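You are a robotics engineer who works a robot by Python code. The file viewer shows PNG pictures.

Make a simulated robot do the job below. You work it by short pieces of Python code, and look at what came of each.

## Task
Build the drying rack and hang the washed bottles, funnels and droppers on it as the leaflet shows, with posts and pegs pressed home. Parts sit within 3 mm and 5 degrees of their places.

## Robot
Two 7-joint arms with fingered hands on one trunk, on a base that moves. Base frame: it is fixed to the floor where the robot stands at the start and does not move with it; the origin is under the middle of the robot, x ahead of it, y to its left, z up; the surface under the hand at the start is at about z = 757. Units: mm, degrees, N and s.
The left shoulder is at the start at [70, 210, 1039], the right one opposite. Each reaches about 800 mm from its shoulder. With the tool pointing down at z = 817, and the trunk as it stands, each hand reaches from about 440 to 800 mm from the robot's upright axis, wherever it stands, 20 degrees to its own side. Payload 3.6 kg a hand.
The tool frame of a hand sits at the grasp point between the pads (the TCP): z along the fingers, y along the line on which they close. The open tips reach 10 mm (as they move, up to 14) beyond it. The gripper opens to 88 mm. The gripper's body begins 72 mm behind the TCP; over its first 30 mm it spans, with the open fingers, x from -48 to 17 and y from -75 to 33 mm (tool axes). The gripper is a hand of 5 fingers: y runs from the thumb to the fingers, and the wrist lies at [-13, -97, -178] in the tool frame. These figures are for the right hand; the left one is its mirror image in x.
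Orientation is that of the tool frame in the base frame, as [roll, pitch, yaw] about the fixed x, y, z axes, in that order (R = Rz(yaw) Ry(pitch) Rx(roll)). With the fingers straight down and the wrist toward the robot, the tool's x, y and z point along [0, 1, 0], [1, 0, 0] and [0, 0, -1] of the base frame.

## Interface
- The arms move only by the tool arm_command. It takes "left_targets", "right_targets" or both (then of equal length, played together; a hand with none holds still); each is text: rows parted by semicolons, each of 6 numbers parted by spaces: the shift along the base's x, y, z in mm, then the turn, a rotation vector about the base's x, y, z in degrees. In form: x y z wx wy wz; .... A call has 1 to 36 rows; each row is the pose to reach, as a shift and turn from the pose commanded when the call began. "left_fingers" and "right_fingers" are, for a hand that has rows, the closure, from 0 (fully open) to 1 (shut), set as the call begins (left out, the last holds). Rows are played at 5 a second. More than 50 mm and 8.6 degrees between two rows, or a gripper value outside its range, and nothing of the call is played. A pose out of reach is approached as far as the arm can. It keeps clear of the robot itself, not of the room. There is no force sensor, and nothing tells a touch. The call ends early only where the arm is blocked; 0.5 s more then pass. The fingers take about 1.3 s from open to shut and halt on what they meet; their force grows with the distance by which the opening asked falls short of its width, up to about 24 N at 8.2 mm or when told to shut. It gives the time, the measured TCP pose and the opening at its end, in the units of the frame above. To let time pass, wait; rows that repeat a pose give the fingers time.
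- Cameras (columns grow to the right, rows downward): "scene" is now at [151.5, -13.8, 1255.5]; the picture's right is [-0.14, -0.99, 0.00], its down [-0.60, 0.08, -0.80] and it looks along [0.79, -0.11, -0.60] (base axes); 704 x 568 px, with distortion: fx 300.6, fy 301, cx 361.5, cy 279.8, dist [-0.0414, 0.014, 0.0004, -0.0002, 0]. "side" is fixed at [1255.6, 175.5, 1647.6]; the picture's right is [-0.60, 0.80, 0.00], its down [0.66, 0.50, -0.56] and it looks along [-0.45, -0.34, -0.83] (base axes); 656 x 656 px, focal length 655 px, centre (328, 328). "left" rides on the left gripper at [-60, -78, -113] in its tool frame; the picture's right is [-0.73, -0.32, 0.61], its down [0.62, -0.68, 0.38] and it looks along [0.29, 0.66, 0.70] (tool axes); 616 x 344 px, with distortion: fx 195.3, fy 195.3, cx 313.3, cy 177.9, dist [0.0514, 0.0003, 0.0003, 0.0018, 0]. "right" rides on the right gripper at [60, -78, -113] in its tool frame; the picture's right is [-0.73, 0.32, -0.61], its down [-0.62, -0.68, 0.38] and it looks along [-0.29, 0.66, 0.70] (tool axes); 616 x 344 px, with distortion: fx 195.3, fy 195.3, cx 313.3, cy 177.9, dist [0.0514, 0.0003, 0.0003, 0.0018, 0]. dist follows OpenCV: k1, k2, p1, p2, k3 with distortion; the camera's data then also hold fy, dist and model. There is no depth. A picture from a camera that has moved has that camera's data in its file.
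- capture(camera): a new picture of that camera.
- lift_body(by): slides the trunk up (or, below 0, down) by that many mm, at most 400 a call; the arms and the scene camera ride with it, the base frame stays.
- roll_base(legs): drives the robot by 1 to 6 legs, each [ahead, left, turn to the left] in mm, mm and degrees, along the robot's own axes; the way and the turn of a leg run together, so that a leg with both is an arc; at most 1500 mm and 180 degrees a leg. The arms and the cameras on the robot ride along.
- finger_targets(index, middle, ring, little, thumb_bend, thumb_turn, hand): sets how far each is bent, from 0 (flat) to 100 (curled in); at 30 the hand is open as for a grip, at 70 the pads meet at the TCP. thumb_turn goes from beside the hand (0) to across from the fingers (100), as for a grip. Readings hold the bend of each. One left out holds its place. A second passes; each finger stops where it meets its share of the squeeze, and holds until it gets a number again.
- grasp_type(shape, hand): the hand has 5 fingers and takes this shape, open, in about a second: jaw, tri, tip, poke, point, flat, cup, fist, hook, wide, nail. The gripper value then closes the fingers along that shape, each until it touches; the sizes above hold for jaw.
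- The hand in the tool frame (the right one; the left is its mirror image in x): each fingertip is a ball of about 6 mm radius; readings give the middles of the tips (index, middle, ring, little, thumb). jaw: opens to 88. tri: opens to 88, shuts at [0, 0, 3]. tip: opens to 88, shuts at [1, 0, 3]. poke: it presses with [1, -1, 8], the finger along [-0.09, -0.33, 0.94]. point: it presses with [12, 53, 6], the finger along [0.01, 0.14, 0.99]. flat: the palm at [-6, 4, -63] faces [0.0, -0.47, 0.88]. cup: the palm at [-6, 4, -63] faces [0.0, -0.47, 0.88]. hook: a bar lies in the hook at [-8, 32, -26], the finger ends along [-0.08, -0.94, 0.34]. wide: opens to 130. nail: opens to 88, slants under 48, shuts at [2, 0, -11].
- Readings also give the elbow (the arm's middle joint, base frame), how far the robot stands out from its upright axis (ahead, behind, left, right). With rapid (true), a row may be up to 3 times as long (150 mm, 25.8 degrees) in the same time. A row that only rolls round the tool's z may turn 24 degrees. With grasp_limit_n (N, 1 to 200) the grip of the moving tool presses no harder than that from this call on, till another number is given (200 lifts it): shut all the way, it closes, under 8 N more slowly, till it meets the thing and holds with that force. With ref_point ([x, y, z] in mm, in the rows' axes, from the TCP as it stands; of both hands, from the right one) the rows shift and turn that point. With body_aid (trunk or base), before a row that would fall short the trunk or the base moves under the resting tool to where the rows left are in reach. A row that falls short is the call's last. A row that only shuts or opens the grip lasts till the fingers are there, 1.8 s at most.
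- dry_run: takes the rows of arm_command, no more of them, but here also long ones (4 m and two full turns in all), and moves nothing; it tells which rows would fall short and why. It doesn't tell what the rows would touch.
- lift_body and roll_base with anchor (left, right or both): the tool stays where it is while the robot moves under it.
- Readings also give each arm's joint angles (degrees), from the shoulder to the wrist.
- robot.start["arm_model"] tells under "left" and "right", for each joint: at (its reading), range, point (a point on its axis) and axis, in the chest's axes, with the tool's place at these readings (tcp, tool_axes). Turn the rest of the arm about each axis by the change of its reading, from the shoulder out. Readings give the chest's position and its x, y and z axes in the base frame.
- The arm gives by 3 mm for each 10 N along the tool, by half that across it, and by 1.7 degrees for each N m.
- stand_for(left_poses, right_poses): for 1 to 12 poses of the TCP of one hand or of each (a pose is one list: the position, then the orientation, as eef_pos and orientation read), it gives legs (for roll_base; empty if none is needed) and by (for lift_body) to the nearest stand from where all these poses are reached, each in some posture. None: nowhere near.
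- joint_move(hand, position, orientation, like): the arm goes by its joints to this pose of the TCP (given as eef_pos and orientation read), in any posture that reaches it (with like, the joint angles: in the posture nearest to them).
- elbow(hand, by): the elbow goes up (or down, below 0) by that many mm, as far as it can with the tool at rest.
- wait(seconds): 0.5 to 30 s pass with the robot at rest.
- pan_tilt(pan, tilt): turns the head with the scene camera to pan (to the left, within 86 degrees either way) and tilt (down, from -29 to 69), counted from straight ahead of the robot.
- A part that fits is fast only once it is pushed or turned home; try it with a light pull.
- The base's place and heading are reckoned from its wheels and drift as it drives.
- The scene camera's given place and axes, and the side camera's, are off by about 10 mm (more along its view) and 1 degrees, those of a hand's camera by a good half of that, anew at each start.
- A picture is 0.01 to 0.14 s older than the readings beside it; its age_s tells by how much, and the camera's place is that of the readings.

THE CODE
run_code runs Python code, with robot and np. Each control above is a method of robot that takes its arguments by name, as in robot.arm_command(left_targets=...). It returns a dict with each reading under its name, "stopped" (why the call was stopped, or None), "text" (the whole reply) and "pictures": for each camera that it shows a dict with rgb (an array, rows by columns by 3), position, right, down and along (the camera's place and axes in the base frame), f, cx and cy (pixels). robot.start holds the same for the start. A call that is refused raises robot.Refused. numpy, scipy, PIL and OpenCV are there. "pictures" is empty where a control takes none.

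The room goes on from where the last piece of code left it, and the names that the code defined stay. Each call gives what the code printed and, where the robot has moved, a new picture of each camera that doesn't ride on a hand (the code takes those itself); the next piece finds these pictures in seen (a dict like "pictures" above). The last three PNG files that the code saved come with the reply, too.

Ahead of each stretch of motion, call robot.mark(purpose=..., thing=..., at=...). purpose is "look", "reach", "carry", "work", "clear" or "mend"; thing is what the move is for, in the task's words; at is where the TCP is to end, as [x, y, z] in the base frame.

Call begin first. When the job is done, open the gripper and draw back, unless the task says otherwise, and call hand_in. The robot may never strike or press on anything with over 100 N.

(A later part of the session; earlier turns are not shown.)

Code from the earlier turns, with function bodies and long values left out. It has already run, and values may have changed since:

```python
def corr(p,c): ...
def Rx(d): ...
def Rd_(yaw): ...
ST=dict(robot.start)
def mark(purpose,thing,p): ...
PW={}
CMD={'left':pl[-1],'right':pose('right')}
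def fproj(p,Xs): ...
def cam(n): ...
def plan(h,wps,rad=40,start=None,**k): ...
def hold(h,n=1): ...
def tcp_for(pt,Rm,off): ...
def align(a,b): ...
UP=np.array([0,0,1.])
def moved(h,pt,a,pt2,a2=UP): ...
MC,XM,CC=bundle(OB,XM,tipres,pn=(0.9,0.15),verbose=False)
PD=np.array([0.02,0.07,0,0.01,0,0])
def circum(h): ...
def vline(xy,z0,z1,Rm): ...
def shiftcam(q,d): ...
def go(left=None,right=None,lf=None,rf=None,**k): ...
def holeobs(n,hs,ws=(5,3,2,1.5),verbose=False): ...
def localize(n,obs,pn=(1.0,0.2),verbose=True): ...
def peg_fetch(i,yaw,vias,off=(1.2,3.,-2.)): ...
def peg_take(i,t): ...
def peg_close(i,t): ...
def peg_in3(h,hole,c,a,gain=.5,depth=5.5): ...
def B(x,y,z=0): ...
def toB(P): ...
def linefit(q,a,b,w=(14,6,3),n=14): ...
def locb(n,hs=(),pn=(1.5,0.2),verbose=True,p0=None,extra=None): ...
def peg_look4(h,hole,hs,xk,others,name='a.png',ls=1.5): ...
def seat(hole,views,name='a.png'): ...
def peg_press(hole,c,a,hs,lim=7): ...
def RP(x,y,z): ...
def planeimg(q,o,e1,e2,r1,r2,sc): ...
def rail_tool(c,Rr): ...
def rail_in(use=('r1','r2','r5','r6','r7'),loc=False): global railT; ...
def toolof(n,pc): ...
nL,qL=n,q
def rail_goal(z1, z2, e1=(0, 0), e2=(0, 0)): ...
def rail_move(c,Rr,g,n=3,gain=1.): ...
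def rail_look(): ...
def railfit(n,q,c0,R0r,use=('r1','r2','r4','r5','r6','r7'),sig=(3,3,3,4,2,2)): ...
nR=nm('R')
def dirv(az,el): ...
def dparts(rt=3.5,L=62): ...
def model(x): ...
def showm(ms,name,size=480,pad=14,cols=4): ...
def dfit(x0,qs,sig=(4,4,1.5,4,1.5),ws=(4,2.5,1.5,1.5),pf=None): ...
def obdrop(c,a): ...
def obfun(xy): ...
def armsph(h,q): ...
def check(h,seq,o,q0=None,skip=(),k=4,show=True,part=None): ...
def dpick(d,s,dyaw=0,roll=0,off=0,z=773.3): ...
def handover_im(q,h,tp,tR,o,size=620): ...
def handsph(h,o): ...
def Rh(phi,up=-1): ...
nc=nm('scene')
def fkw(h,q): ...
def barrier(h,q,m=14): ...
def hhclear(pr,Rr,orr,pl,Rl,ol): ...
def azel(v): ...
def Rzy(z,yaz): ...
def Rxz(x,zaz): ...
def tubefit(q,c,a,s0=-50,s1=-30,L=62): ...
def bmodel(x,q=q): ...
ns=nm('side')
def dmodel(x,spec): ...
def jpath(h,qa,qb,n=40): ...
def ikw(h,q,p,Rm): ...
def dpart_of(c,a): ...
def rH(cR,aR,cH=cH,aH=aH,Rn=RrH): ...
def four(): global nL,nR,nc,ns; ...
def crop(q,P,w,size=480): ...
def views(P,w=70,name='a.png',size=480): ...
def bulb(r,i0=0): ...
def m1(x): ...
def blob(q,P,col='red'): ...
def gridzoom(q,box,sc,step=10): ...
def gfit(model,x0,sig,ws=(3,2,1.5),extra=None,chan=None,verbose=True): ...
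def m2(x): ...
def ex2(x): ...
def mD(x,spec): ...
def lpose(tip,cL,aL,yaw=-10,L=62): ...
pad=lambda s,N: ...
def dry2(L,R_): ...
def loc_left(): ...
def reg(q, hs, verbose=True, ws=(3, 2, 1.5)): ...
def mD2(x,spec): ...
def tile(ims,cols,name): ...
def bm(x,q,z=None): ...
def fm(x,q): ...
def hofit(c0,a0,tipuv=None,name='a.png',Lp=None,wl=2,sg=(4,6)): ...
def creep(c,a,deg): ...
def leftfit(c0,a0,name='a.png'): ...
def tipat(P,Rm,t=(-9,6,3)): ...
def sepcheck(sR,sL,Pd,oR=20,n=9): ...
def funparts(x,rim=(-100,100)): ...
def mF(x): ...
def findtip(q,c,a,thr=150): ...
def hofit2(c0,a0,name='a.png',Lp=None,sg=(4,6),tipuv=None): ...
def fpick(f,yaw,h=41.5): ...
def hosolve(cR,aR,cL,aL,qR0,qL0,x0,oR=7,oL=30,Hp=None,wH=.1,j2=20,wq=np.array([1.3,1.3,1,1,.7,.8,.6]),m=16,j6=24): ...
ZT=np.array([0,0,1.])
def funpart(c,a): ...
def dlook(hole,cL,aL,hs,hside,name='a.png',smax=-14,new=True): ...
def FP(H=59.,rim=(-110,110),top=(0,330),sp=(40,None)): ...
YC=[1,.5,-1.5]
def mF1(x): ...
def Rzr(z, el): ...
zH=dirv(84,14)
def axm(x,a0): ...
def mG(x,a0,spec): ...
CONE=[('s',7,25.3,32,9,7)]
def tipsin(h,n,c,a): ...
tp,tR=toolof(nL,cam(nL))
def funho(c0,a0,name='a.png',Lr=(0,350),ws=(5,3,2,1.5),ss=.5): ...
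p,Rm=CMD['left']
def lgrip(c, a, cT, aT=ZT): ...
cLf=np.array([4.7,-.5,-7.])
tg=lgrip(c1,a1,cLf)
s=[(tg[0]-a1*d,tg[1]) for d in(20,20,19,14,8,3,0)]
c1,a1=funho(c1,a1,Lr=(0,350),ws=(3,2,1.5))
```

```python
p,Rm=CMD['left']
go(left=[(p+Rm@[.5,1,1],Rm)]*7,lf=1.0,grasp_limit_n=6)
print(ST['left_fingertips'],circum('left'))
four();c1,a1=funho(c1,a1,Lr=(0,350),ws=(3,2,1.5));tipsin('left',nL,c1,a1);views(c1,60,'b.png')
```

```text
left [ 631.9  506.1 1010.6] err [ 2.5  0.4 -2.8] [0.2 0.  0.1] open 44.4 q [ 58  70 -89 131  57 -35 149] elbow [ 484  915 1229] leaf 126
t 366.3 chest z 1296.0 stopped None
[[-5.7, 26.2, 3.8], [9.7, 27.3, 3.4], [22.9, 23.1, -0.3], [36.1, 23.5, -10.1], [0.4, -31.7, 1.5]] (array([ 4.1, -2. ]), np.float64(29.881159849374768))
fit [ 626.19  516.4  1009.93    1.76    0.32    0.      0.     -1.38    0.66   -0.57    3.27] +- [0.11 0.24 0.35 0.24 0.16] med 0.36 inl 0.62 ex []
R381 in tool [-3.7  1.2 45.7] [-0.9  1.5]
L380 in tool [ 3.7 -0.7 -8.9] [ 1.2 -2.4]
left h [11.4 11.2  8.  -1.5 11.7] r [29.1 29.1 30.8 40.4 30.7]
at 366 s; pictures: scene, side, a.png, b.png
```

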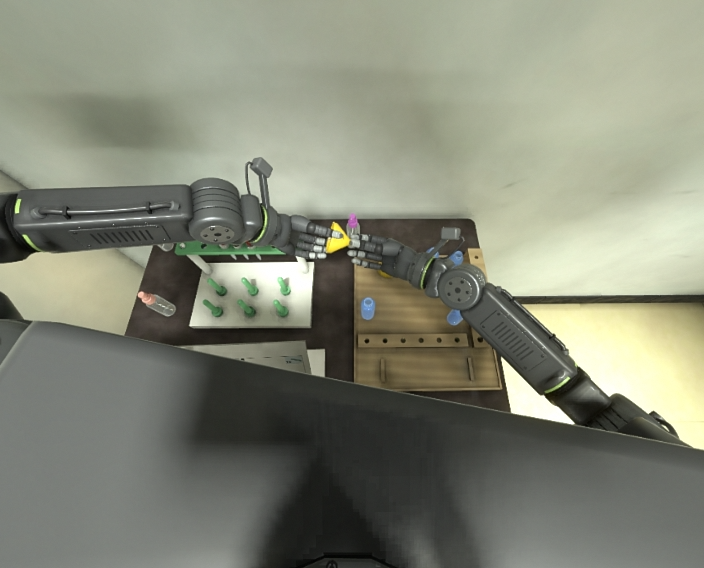

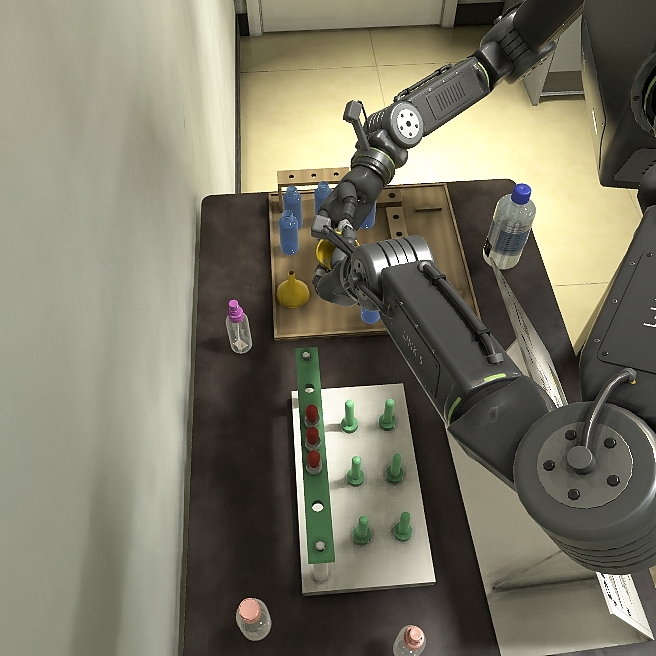

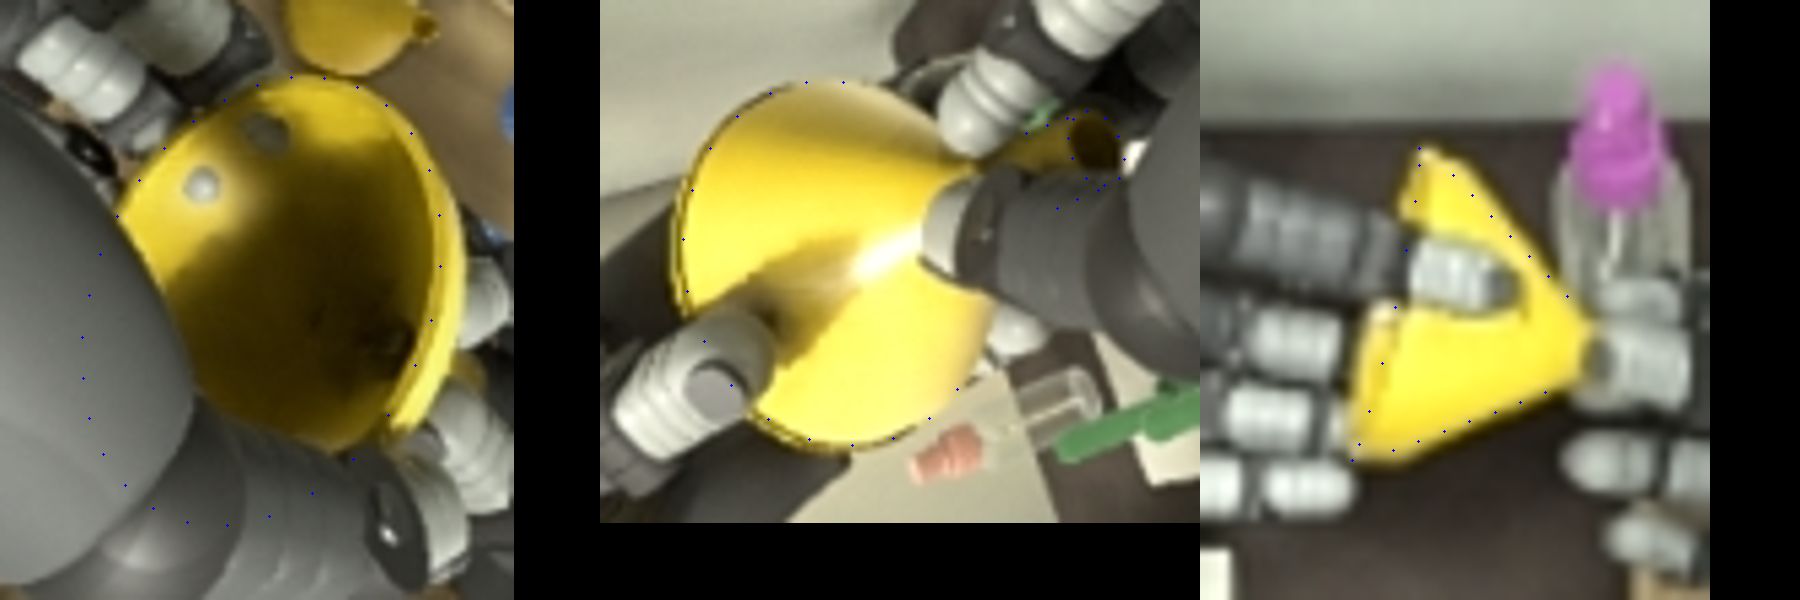

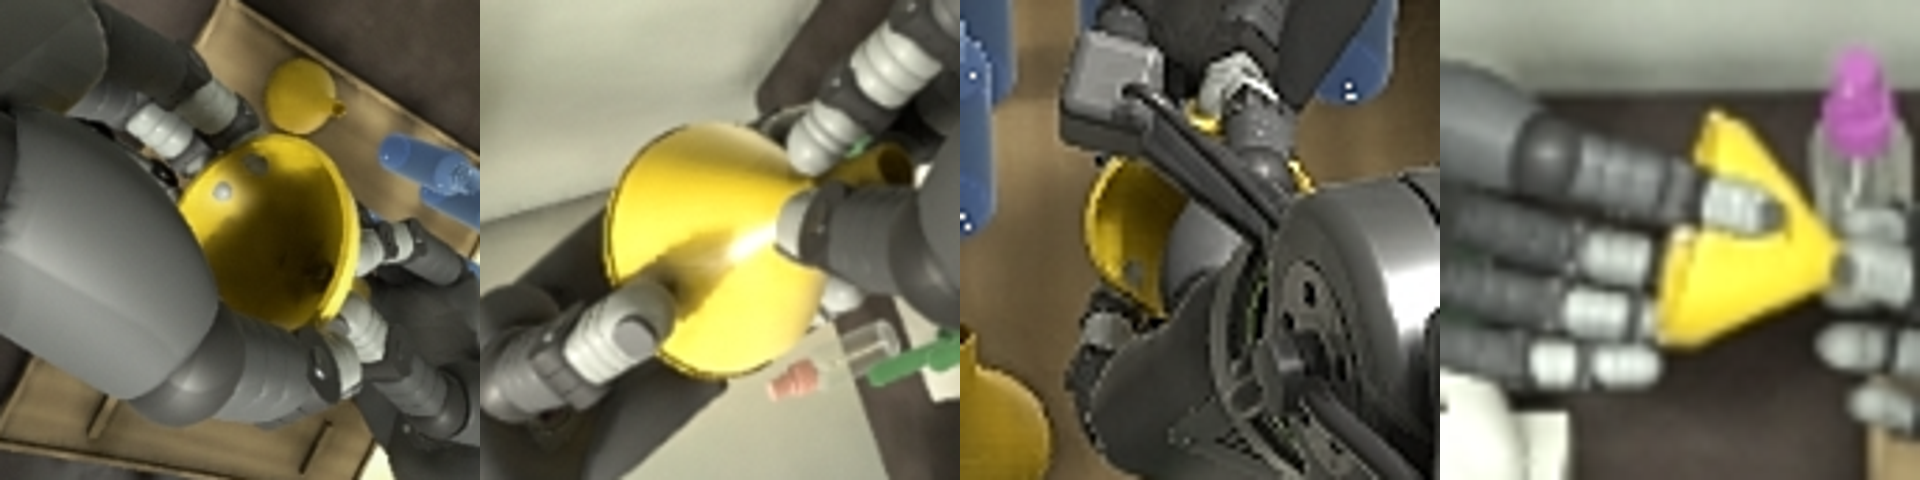

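```python
mark('clear','funnel',CMD['right'][0])
go(right=hold('right',1),rf=0.72)
print(ST['left_fingertips'],circum('left'))
four();c1,a1=funho(c1,a1,Lr=(0,350),ws=(5,3,2,1.5));tipsin('left',nL,c1,a1);views(c1+a1*20,60,'b.png')
```

```text
right [ 625.7  469.9 1004.3] err [ 1.7 -1.3  1.5] [-0.1  0.1 -0.1] open 22.8 q [ 12  29 -50 109  72 -24  91] elbow [ 299  106 1028] leaf 199
t 367.6 chest z 1296.0 stopped None
[[-6.0, 25.3, 2.9], [9.8, 26.7, 3.1], [23.0, 22.1, 0.2], [36.1, 22.0, -9.9], [0.3, -32.3, 3.0]] (array([ 4.4, -2.7]), np.float64(29.886287831256002))
fit [ 626.82  517.72 1013.51    6.54   -1.82   -0.      0.     -2.14    0.63    2.59    0.46] +- [0.1  0.24 0.34 0.26 0.15] med 0.26 inl 0.76 ex []
R385 in tool [-1.1 -1.  48.3] [-6.7  5.1]
L384 in tool [  2.   -3.1 -10.9] [5.7 2.7]
left h [14.2 16.1 14.3  5.5 12.3] r [29.3 29.8 31.6 42.  29.9]
at 368 s; pictures: scene, side, a.png, b.png
```

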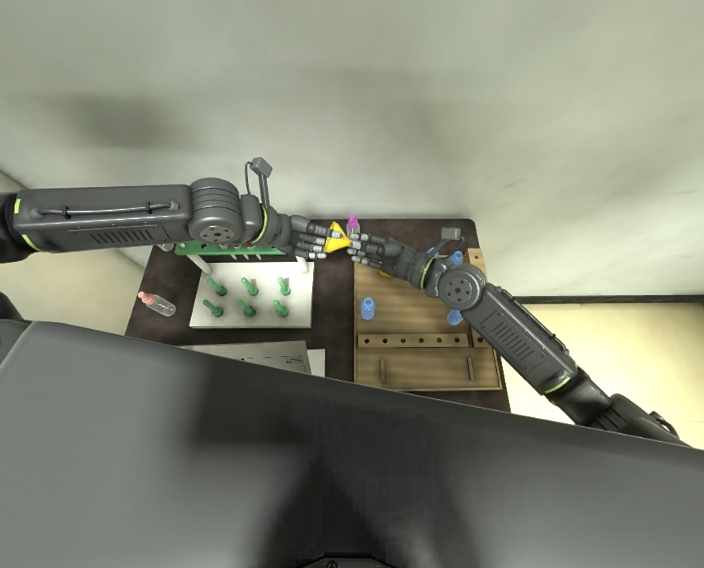

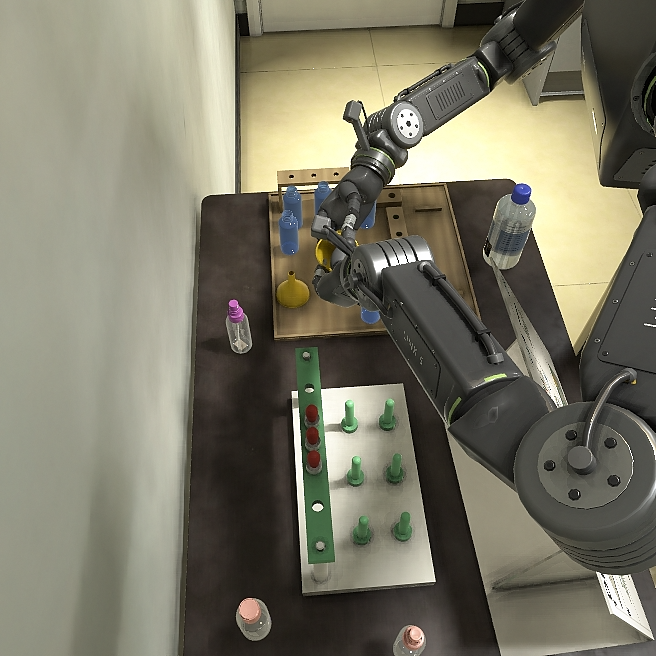

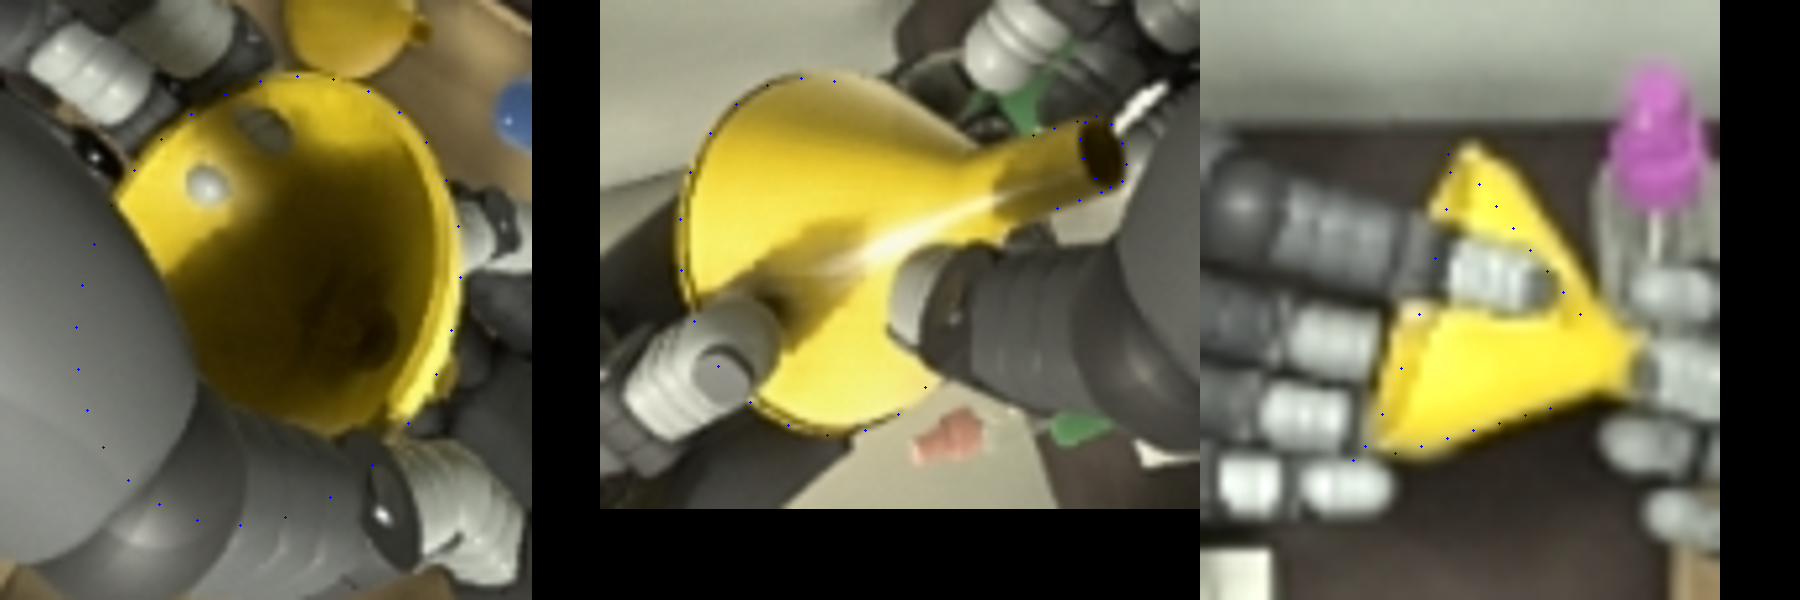

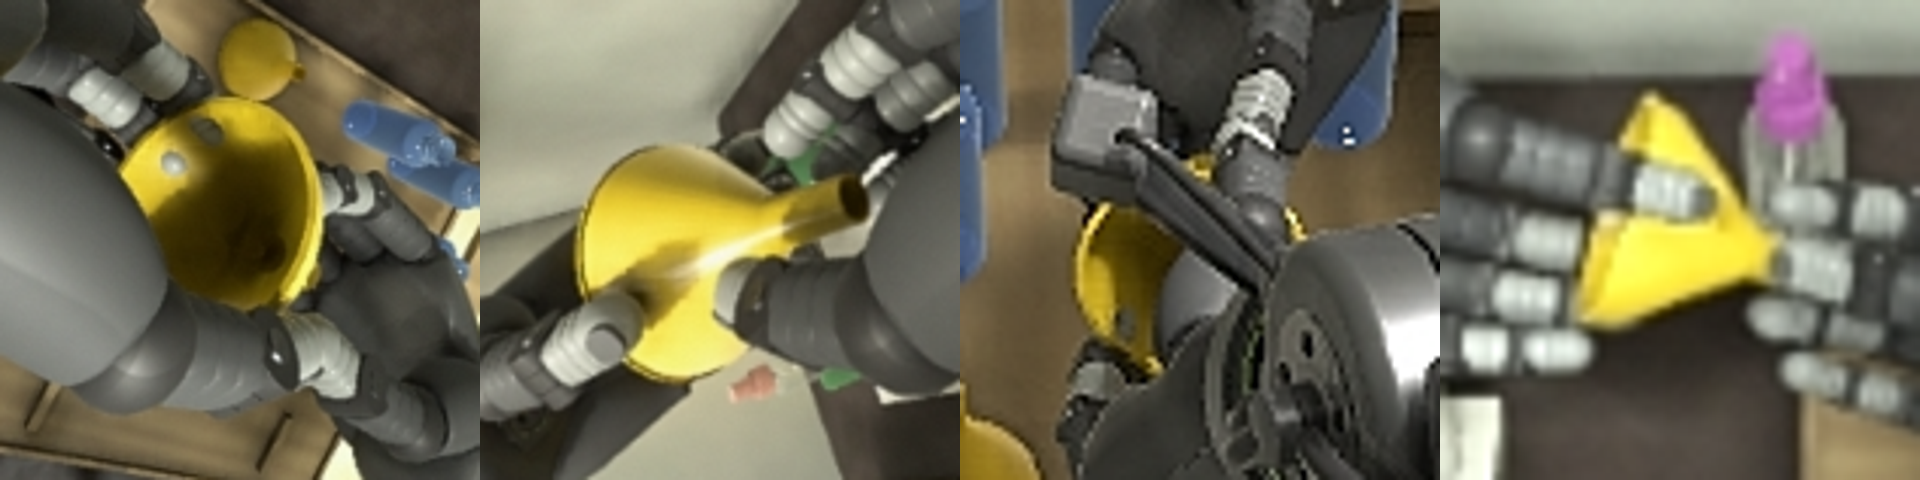

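```python
tp,tR=toolof(nL,cam(nL));cL,aL=tR.T@(c1-tp),tR.T@a1
def fpose(tip,cL,aL,yaw=-20,L=58.6):
    Rm=Rd_(yaw);Rm=align(Rm@aL,-UP)@Rm;return tcp_for(tip,Rm,cL+L*aL),Rm
ph,Rh_=fpose(XM['F1']+[0,0,14],cL,aL);ph=ph-[0,1.,-2]
pl0,Rl0=CMD['left'];p0,R0=CMD['right']
sL=hold('left',1)+plan('left',[(pl0+zH*22,Rl0),(ph+[-5,-10,35],Rh_),(ph,Rh_)],rad=25)
q=check('left',sL,45,part=funpart(cL,aL));check('left',vline(ph,ph[2],ph[2]-37,Rh_),66,q0=q)
pp,Rp=fpick('f2',40)
sR=plan('right',[(p0-R0[:,2]*40,R0),(pp+[-10,0,120],Rp),(pp+[0,0,40],Rp)],rad=[20,50]);check('right',sR,24,k=3)
sepcheck(sR,sL,funpart(cL,aL),24);dry2(sL,sR)
mark('carry','funnel',ph)
go(left=sL,right=sR)
four();views(XM['F1']+[0,0,40],70,'b.png');print(ST['left_fingertips'])
```

```text
left n 19 fails [] step 7 part-rail:15 part-D1:27 part-P1:37 D1:41 | q [ 68  78 -97 127  40 -45  62] J6 -51.0 -34.0 elbow [ 461.  936. 1258.]
left n 8 fails [] step 1 rail:24 P1:35 D1:37 D2:61 | q [ 64  75 -99 123  33 -42  66] J6 -45.0 -42.0 elbow [ 470.  929. 1244.]
right n 23 fails [] step 9 f2:18 spray:60 b5:67 | q [ 45  25 -78  88  40 -44  17] J6 -54.0 -23.0 elbow [ 432.  109. 1095.]
6/27 25/58 49/84 58/93 70/104 83/113 95/122 107/131 119/140 
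DRY: every row is in reach
left [674.9 646.4 968.2] err [-0.8  2.1 -3.1] [0.3 0.  0.2] open 39.2 q [ 66  78 -95 128  38 -46  62] elbow [ 456  941 1257] leaf 145
right [692.3 388.8 846.4] err [ 0.2 -1.1 -1.8] [-0.2  0.1  0.2] open 23.2 q [ 44  25 -78  89  39 -45  16] elbow [ 429  108 1092] leaf 225
t 372.7 chest z 1296.0 stopped None
[[-5.9, 22.6, 2.5], [9.5, 24.1, 3.2], [23.0, 21.7, -1.5], [36.4, 20.4, -10.2], [0.4, -30.6, 2.1]]
at 373 s; pictures: scene, side, b.png
```

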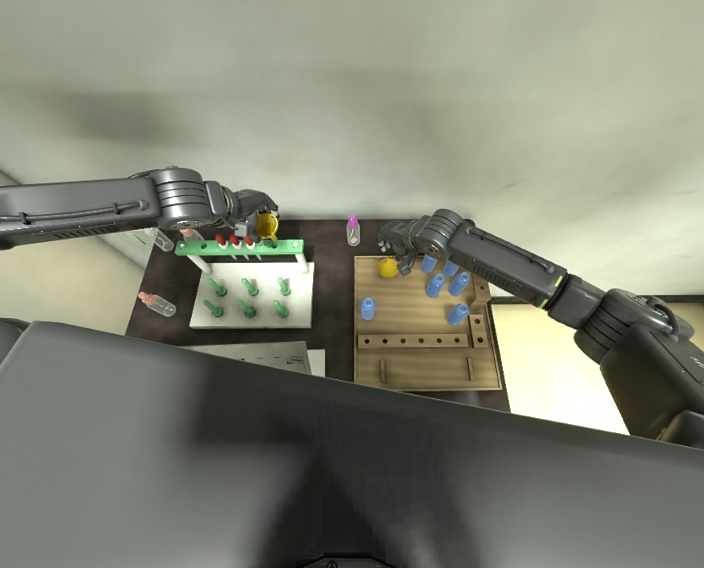

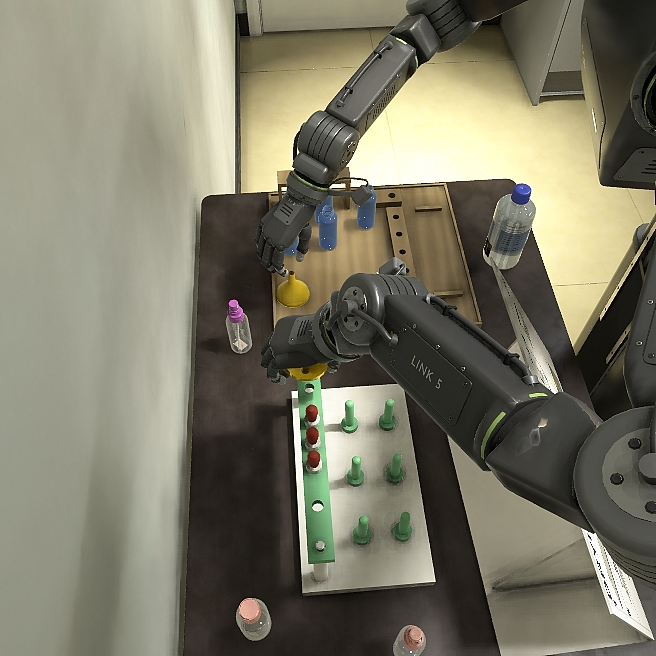

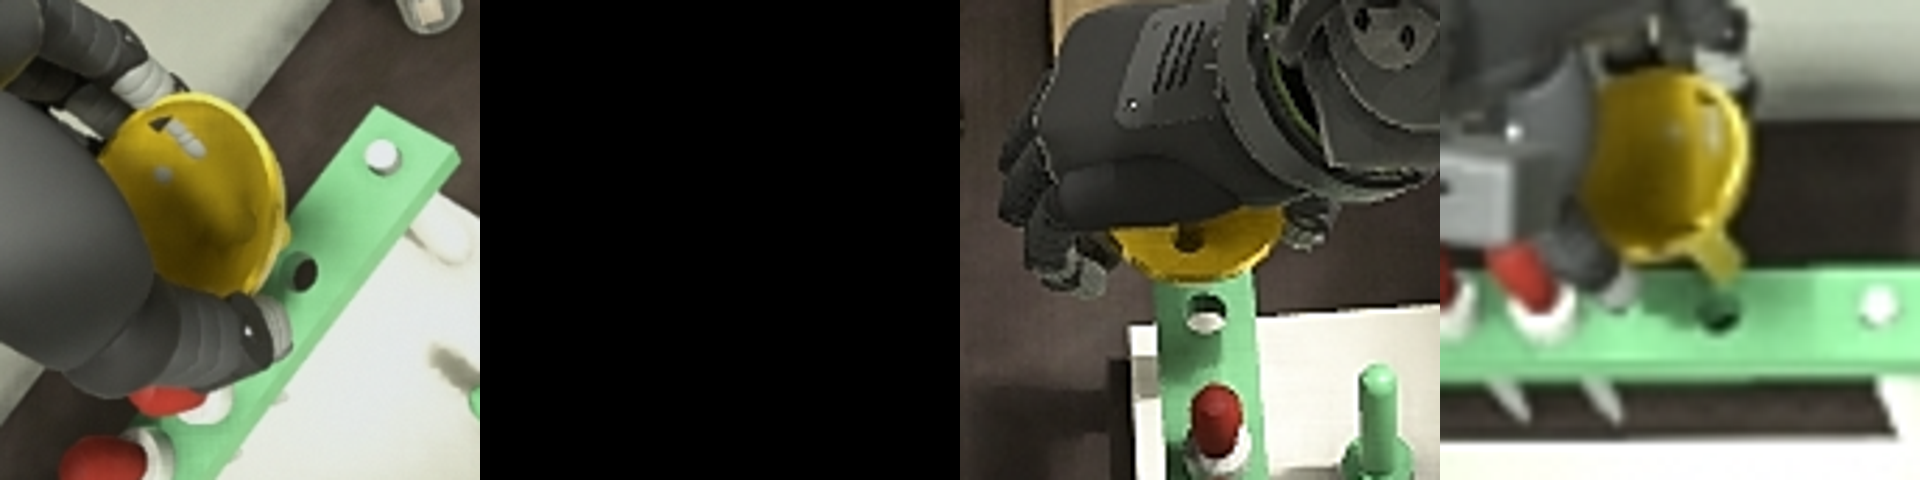

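```python
ql=locb(nL,['F1']);qc_,_=reg(cam(nc),['F1'],True);qs_=shiftcam(corr(cam(ns),PD),[-.6,0])
P=XM['F1']+[0,0,45]
def gz(q,P,w,size=640):
    u=np.round(fproj(q,P)[0]).astype(int);r=int(w*q['f']/np.linalg.norm(P-q['position']));return gridzoom(q,(u[0]-r,u[1]-r,u[0]+r,u[1]+r),size/(2*r),10)
tile([gz(ql,P,50),gz(qs_,P,50),gz(qc_,P,50)],3,'a.png')
for q in(ql,qs_,qc_): print(fproj(q,[XM['F1'],XM['F1']+[0,0,14],XM['F1']+[0,0,35]]))
```

```text
L388 loc [-0.33 -0.21  0.52 -0.02  0.02 -0.16] edges [ 3  0 22  0] holes ['F1'] res 0.04
fit [-0.46 -2.49 -1.6 ] +- [0.29 0.31 0.18] med 0.61 inl 0.50 ex []
[[349.4 232.8]
 [343.3 229.6]
 [332.5 224. ]]
[[308.9 386.7]
 [308.6 381.3]
 [308.2 373. ]]
[[274.1 246.6]
 [272.3 243.3]
 [269.6 238. ]]
at 373 s; pictures: a.png
```

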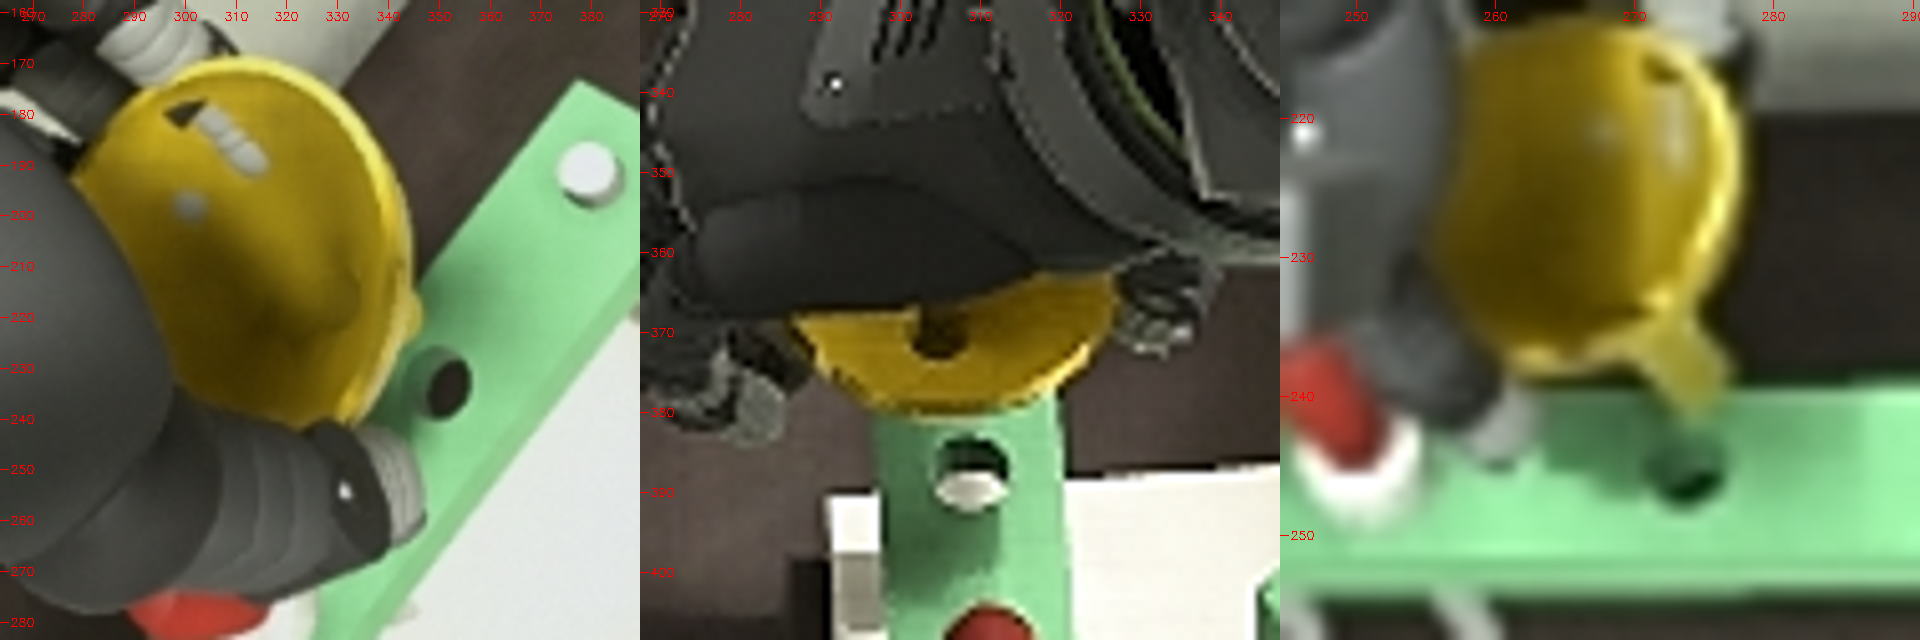

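```python
def regpt(q,X,uv):
    for _ in range(3):
        d=np.linalg.norm(X-q['position']);e=fproj(q,X)[0]-uv;z=(X-q['position'])@q['along'];q=shiftcam(q,e*z/q['f'])
    return q
print(fproj(cam(nc),XM['F1']));qc_=regpt(cam(nc),XM['F1'],[273.6,245.5])
tp,tR=toolof(nL,ql);a0=-UP
def mK(x): 
    a=axm(x,a0);return [(ql,x[:3],a,[('c',0.3,28.9,-150,110,24)]),(qs_,x[:3],a,[('c',0.3,28.9,-75,75,12)]),(qc_,x[:3],a,[('c',0.3,28.9,-30,150,14),('s',46,5.3,56,4.9,3)])]
def exK(x):
    a=axm(x,a0);return np.r_[(fproj(qc_,x[:3]+58.6*a)[0]-[274.3,239.4])/.5,(fproj(qs_,x[:3]+37*a)[0]-[305,370.5])/.6,(fproj(ql,x[:3]+58.6*a)[0]-[342.3,219.3])/1.]
x=gfit(mK,np.r_[tp+tR@[2,-4,-15],0,0],[4,4,4,8,8],extra=exK,ws=(4,2.5,1.5,1.5),chan=YC);showm(mK(x),'a.png',600)
c1,a1=x[:3],axm(x,a0);cL,aL=tR.T@(c1-tp),tR.T@a1;tip=c1+58.6*a1;print('tip-hole',tip-XM['F1'],'axis',a1.round(3)*57.3,'in left',cL,aL*57.3)
```

```text
[[273.9 245.5]]
fit [676.07 650.29 980.55  -5.17  -6.74] +- [0.21 0.09 0.25 0.32 0.39] med 0.24 inl 0.79 ex [ 1.  -0.4 -1.5 -0.2 -0.7  0.1]
tip-hole [ 6.7 -5.8 15.1] axis [  4.8  -6.9 -56.7] in left [  2.6  -1.1 -13.1] [ 0.5  9.7 56.5]
at 373 s; pictures: a.png
```

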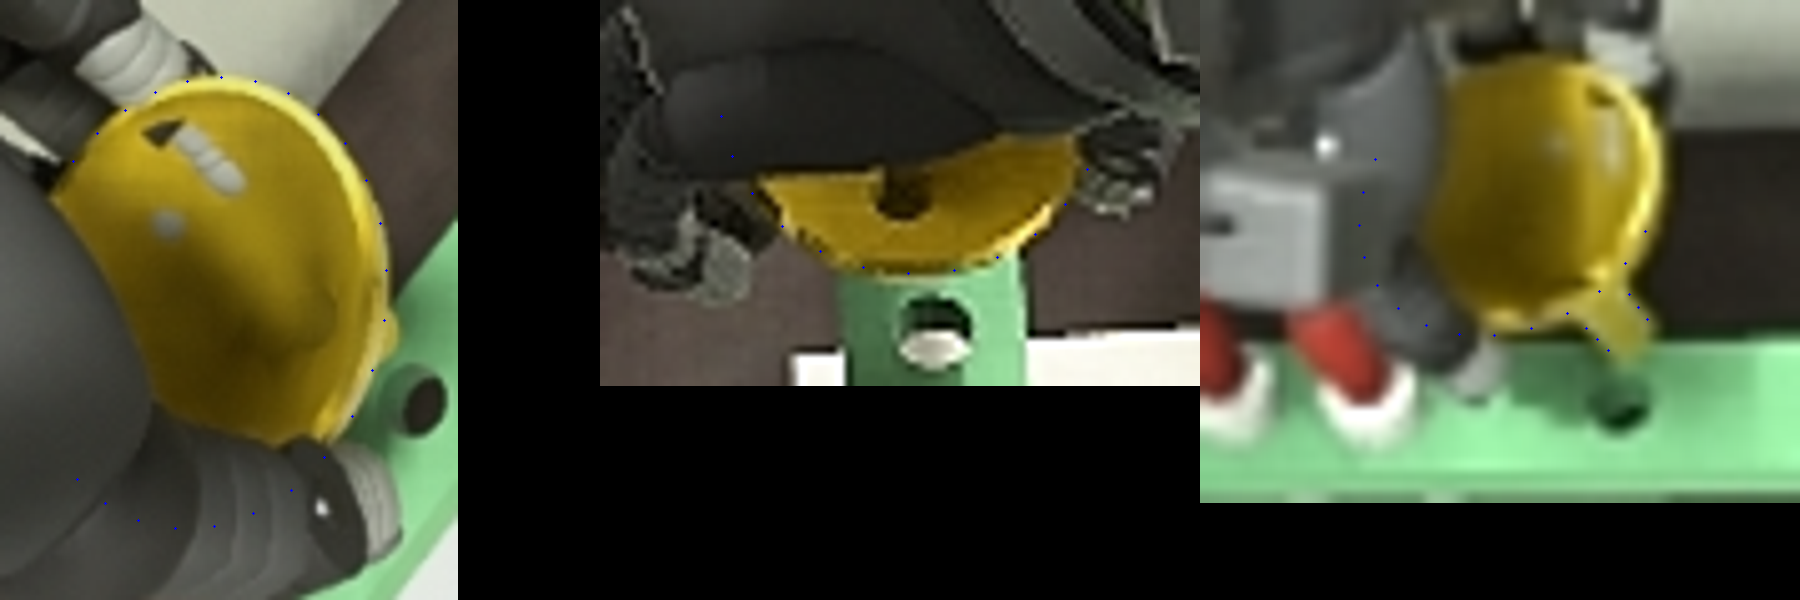

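```python
tg=moved('left',tip+tR@[0,.7,0],a1,XM['F1']+[0,0,3.5],-UP)
s=plan('left',[tg],vmax=25,acc=14);check('left',s,45);go(left=s)
def funlook(hole,cL,aL,name='a.png',new=True,hs=None,side=True):
    global ql,qs_,qc_
    if new: four()
    ql=locb(nL,hs or [],verbose=False);qs_=shiftcam(corr(cam(ns),PD),[-.6,0]);qc_=shiftcam(cam(nc),[.4,0])
    tp,tR=toolof(nL,ql);a0=tR@aL
    def mK(x): 
        a=axm(x,a0);return [(ql,x[:3],a,[('c',0.3,28.9,-150,110,24)]),(qc_,x[:3],a,[('c',0.3,28.9,-20,150,14),('s',46,5.3,56,4.9,4)])]+([(qs_,x[:3],a,[('c',0.3,28.9,-60,60,12)])] if side else [])
    x=gfit(mK,np.r_[tp+tR@cL,0,0],[2,2,2,3,3],ws=(3,2,1.5,1.5),chan=YC);showm(mK(x),name,600)
    c1,a1=x[:3],axm(x,a0);cL,aL=tR.T@(c1-tp),tR.T@a1;tip=c1+58.6*a1;print('tip-hole',tip-XM[hole],'axis',a1*57.3,'in left',cL,aL*57.3,'cam-read',tp-PW[nL]['tool'][0]);return c1,a1,cL,aL
c1,a1,cL,aL=funlook('F1',cL,aL)
P=XM['F1']+[0,0,25];tile([gz(ql,P,40),gz(qs_,P,40),gz(qc_,P,40)],3,'b.png')
for q in(ql,qs_,qc_): print(fproj(q,[XM['F1'],c1+58.6*a1,c1+37*a1]))
```

```text
left n 4 fails [] step 4 D1:37 rail:39 P1:43 D2:59 | q [ 68  73 -95 126  44 -55  59] J6 -55.0 -47.0 elbow [ 484.  923. 1248.]
left [672.  646.5 957. ] err [-0.5  2.1 -2.9] [-0.2 -0.1  0. ] open 39.1 q [ 71  73 -99 126  44 -54  60] elbow [ 483  922 1252] leaf 156
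t 373.9 chest z 1297.0 stopped None
fit [673.21 648.86 971.77   0.38  -1.13] +- [0.22 0.09 0.28 0.42 0.46] med 0.19 inl 0.79 ex []
tip-hole [-1.2 -1.7  5.7] axis [ -0.1  -1.5 -57.3] in left [  2.3  -2.2 -14. ] [-0.7  9.7 56.5] cam-read [ 0.3 -0.   0.6]
[[343.5 220.6]
 [342.9 219.2]
 [331.  216.8]]
[[308.9 386.7]
 [309.6 383.4]
 [309.2 375.3]]
[[273.5 245.2]
 [273.5 244.4]
 [270.5 239. ]]
at 374 s; pictures: scene, side, a.png, b.png
```

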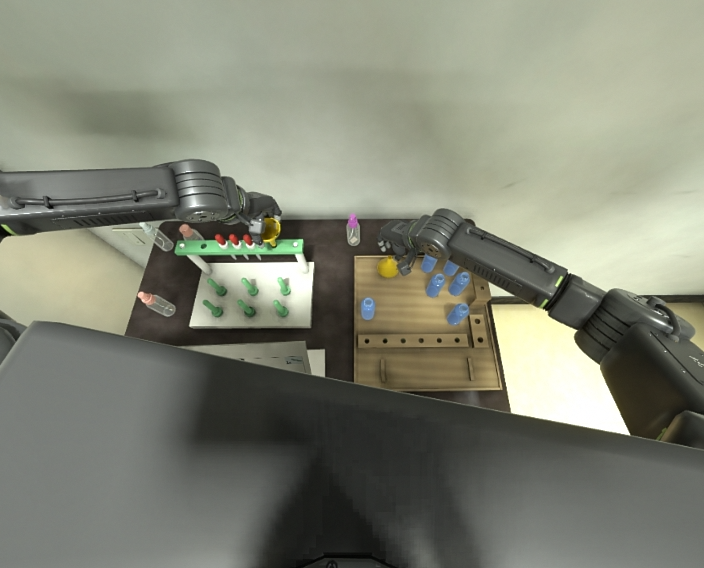

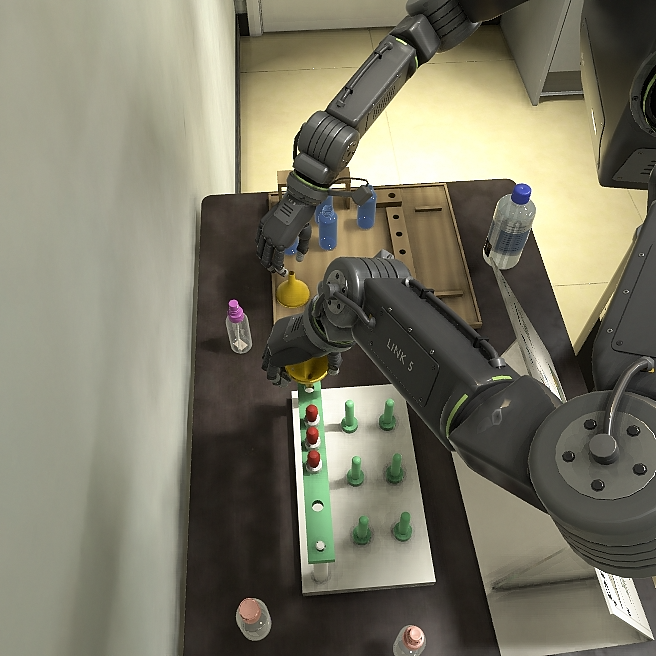

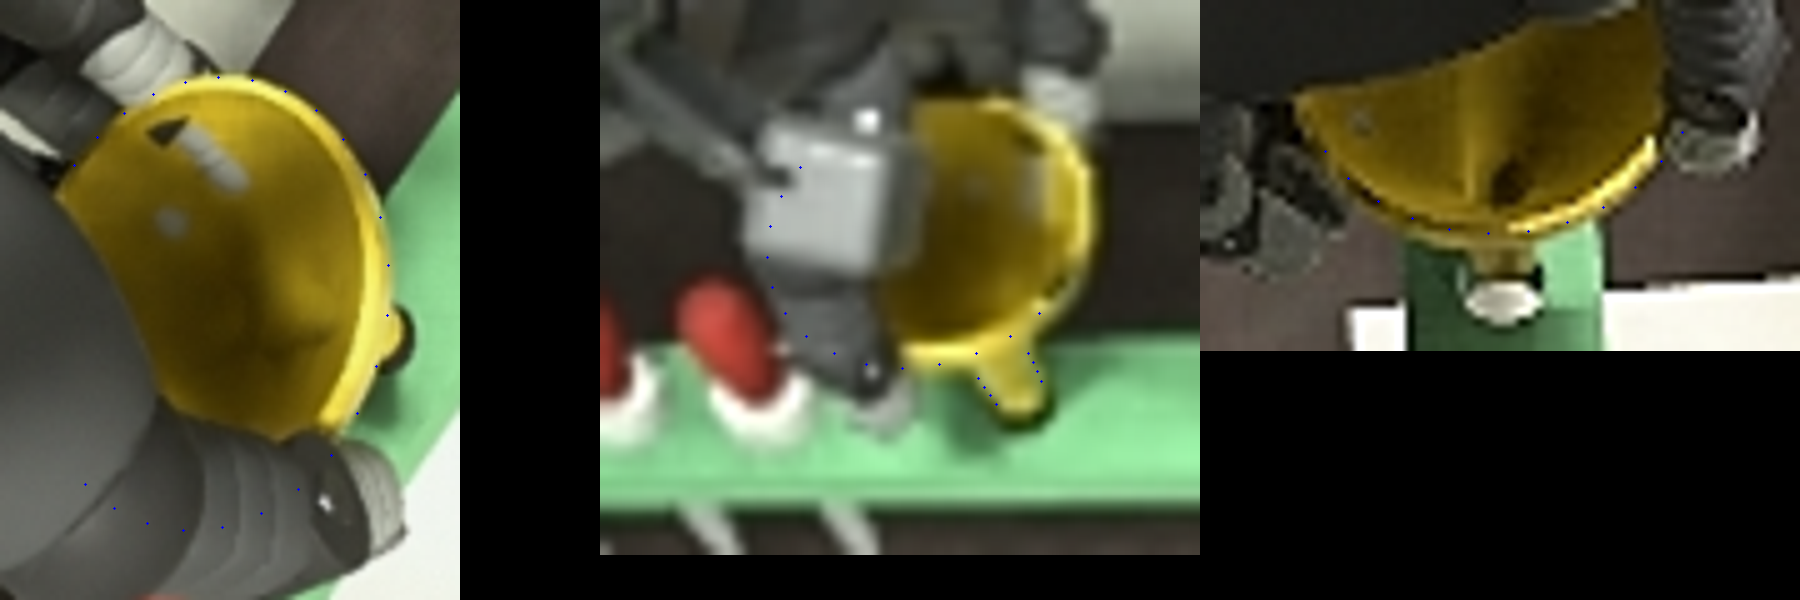

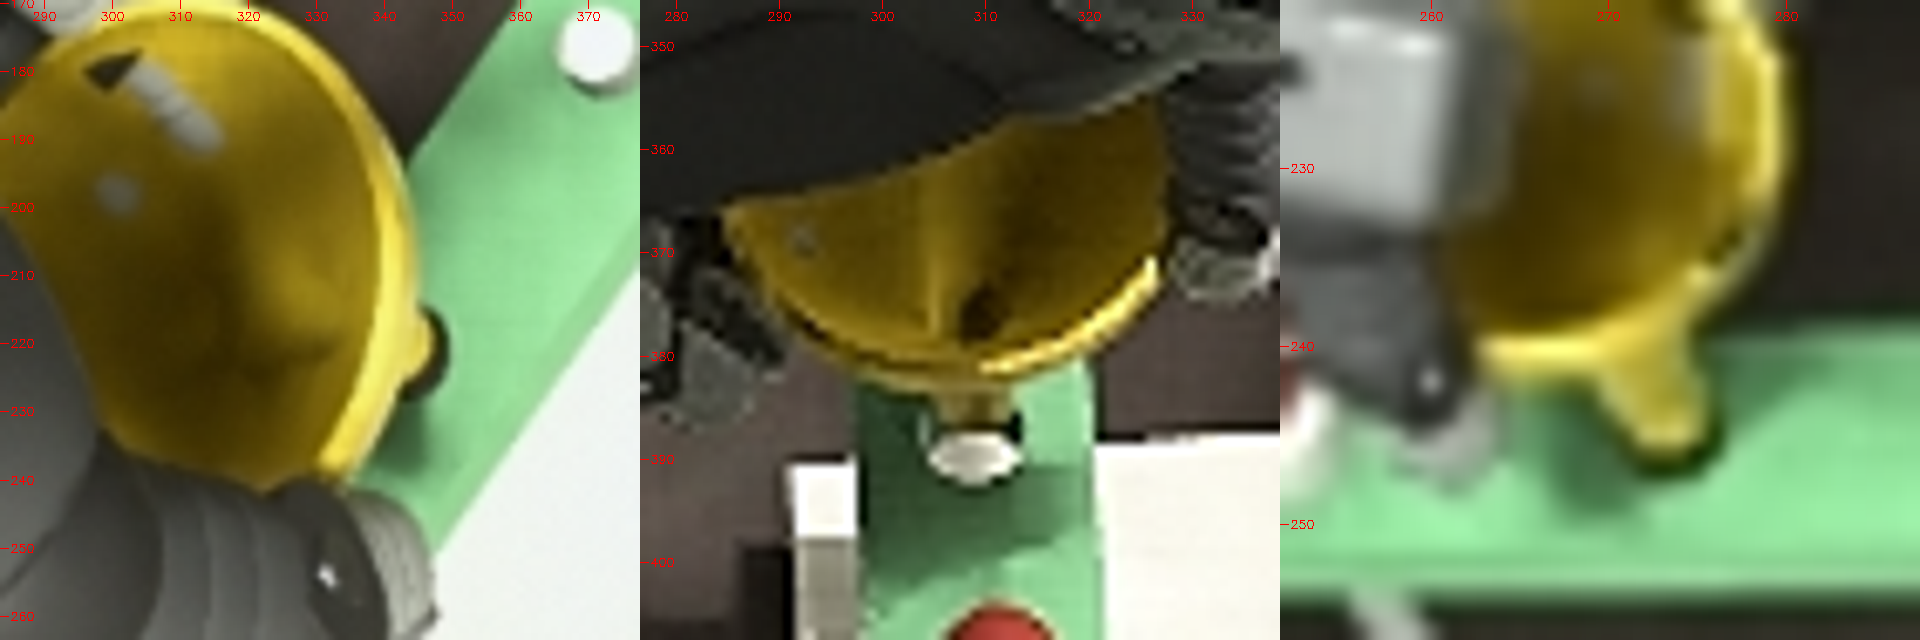

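```python
p,Rm=CMD['left'];d=np.array([.3,1.2,0])
go(left=[(p+d+[0,0,-2],Rm),(p+d+[0,0,-7],Rm),(p+d+[0,0,-13],Rm)])
c1,a1,cL,aL=funlook('F1',cL,aL)
P=XM['F1']+[0,0,20];tile([gz(ql,P,40),gz(qs_,P,40),gz(qc_,P,40)],3,'b.png')
```

```text
left [673.3 647.6 944.5] err [ 0.5  2.  -2.4] [-0.2 -0.1  0. ] open 39.1 q [  69   72 -100  124   42  -53   60] elbow [ 485  923 1249] leaf 149
t 374.9 chest z 1297.0 stopped None
fit [676.03 650.7  957.74  -2.38  -0.58] +- [0.26 0.1  0.32 0.46 0.63] med 0.46 inl 0.60 ex []
tip-hole [ 4.1 -0.4 -8.3] axis [  2.3  -2.  -57.2] in left [  3.6   0.1 -10.8] [-0.6 12.1 56. ] cam-read [-0.3  0.2  2.7]
at 375 s; pictures: scene, side, a.png, b.png
```

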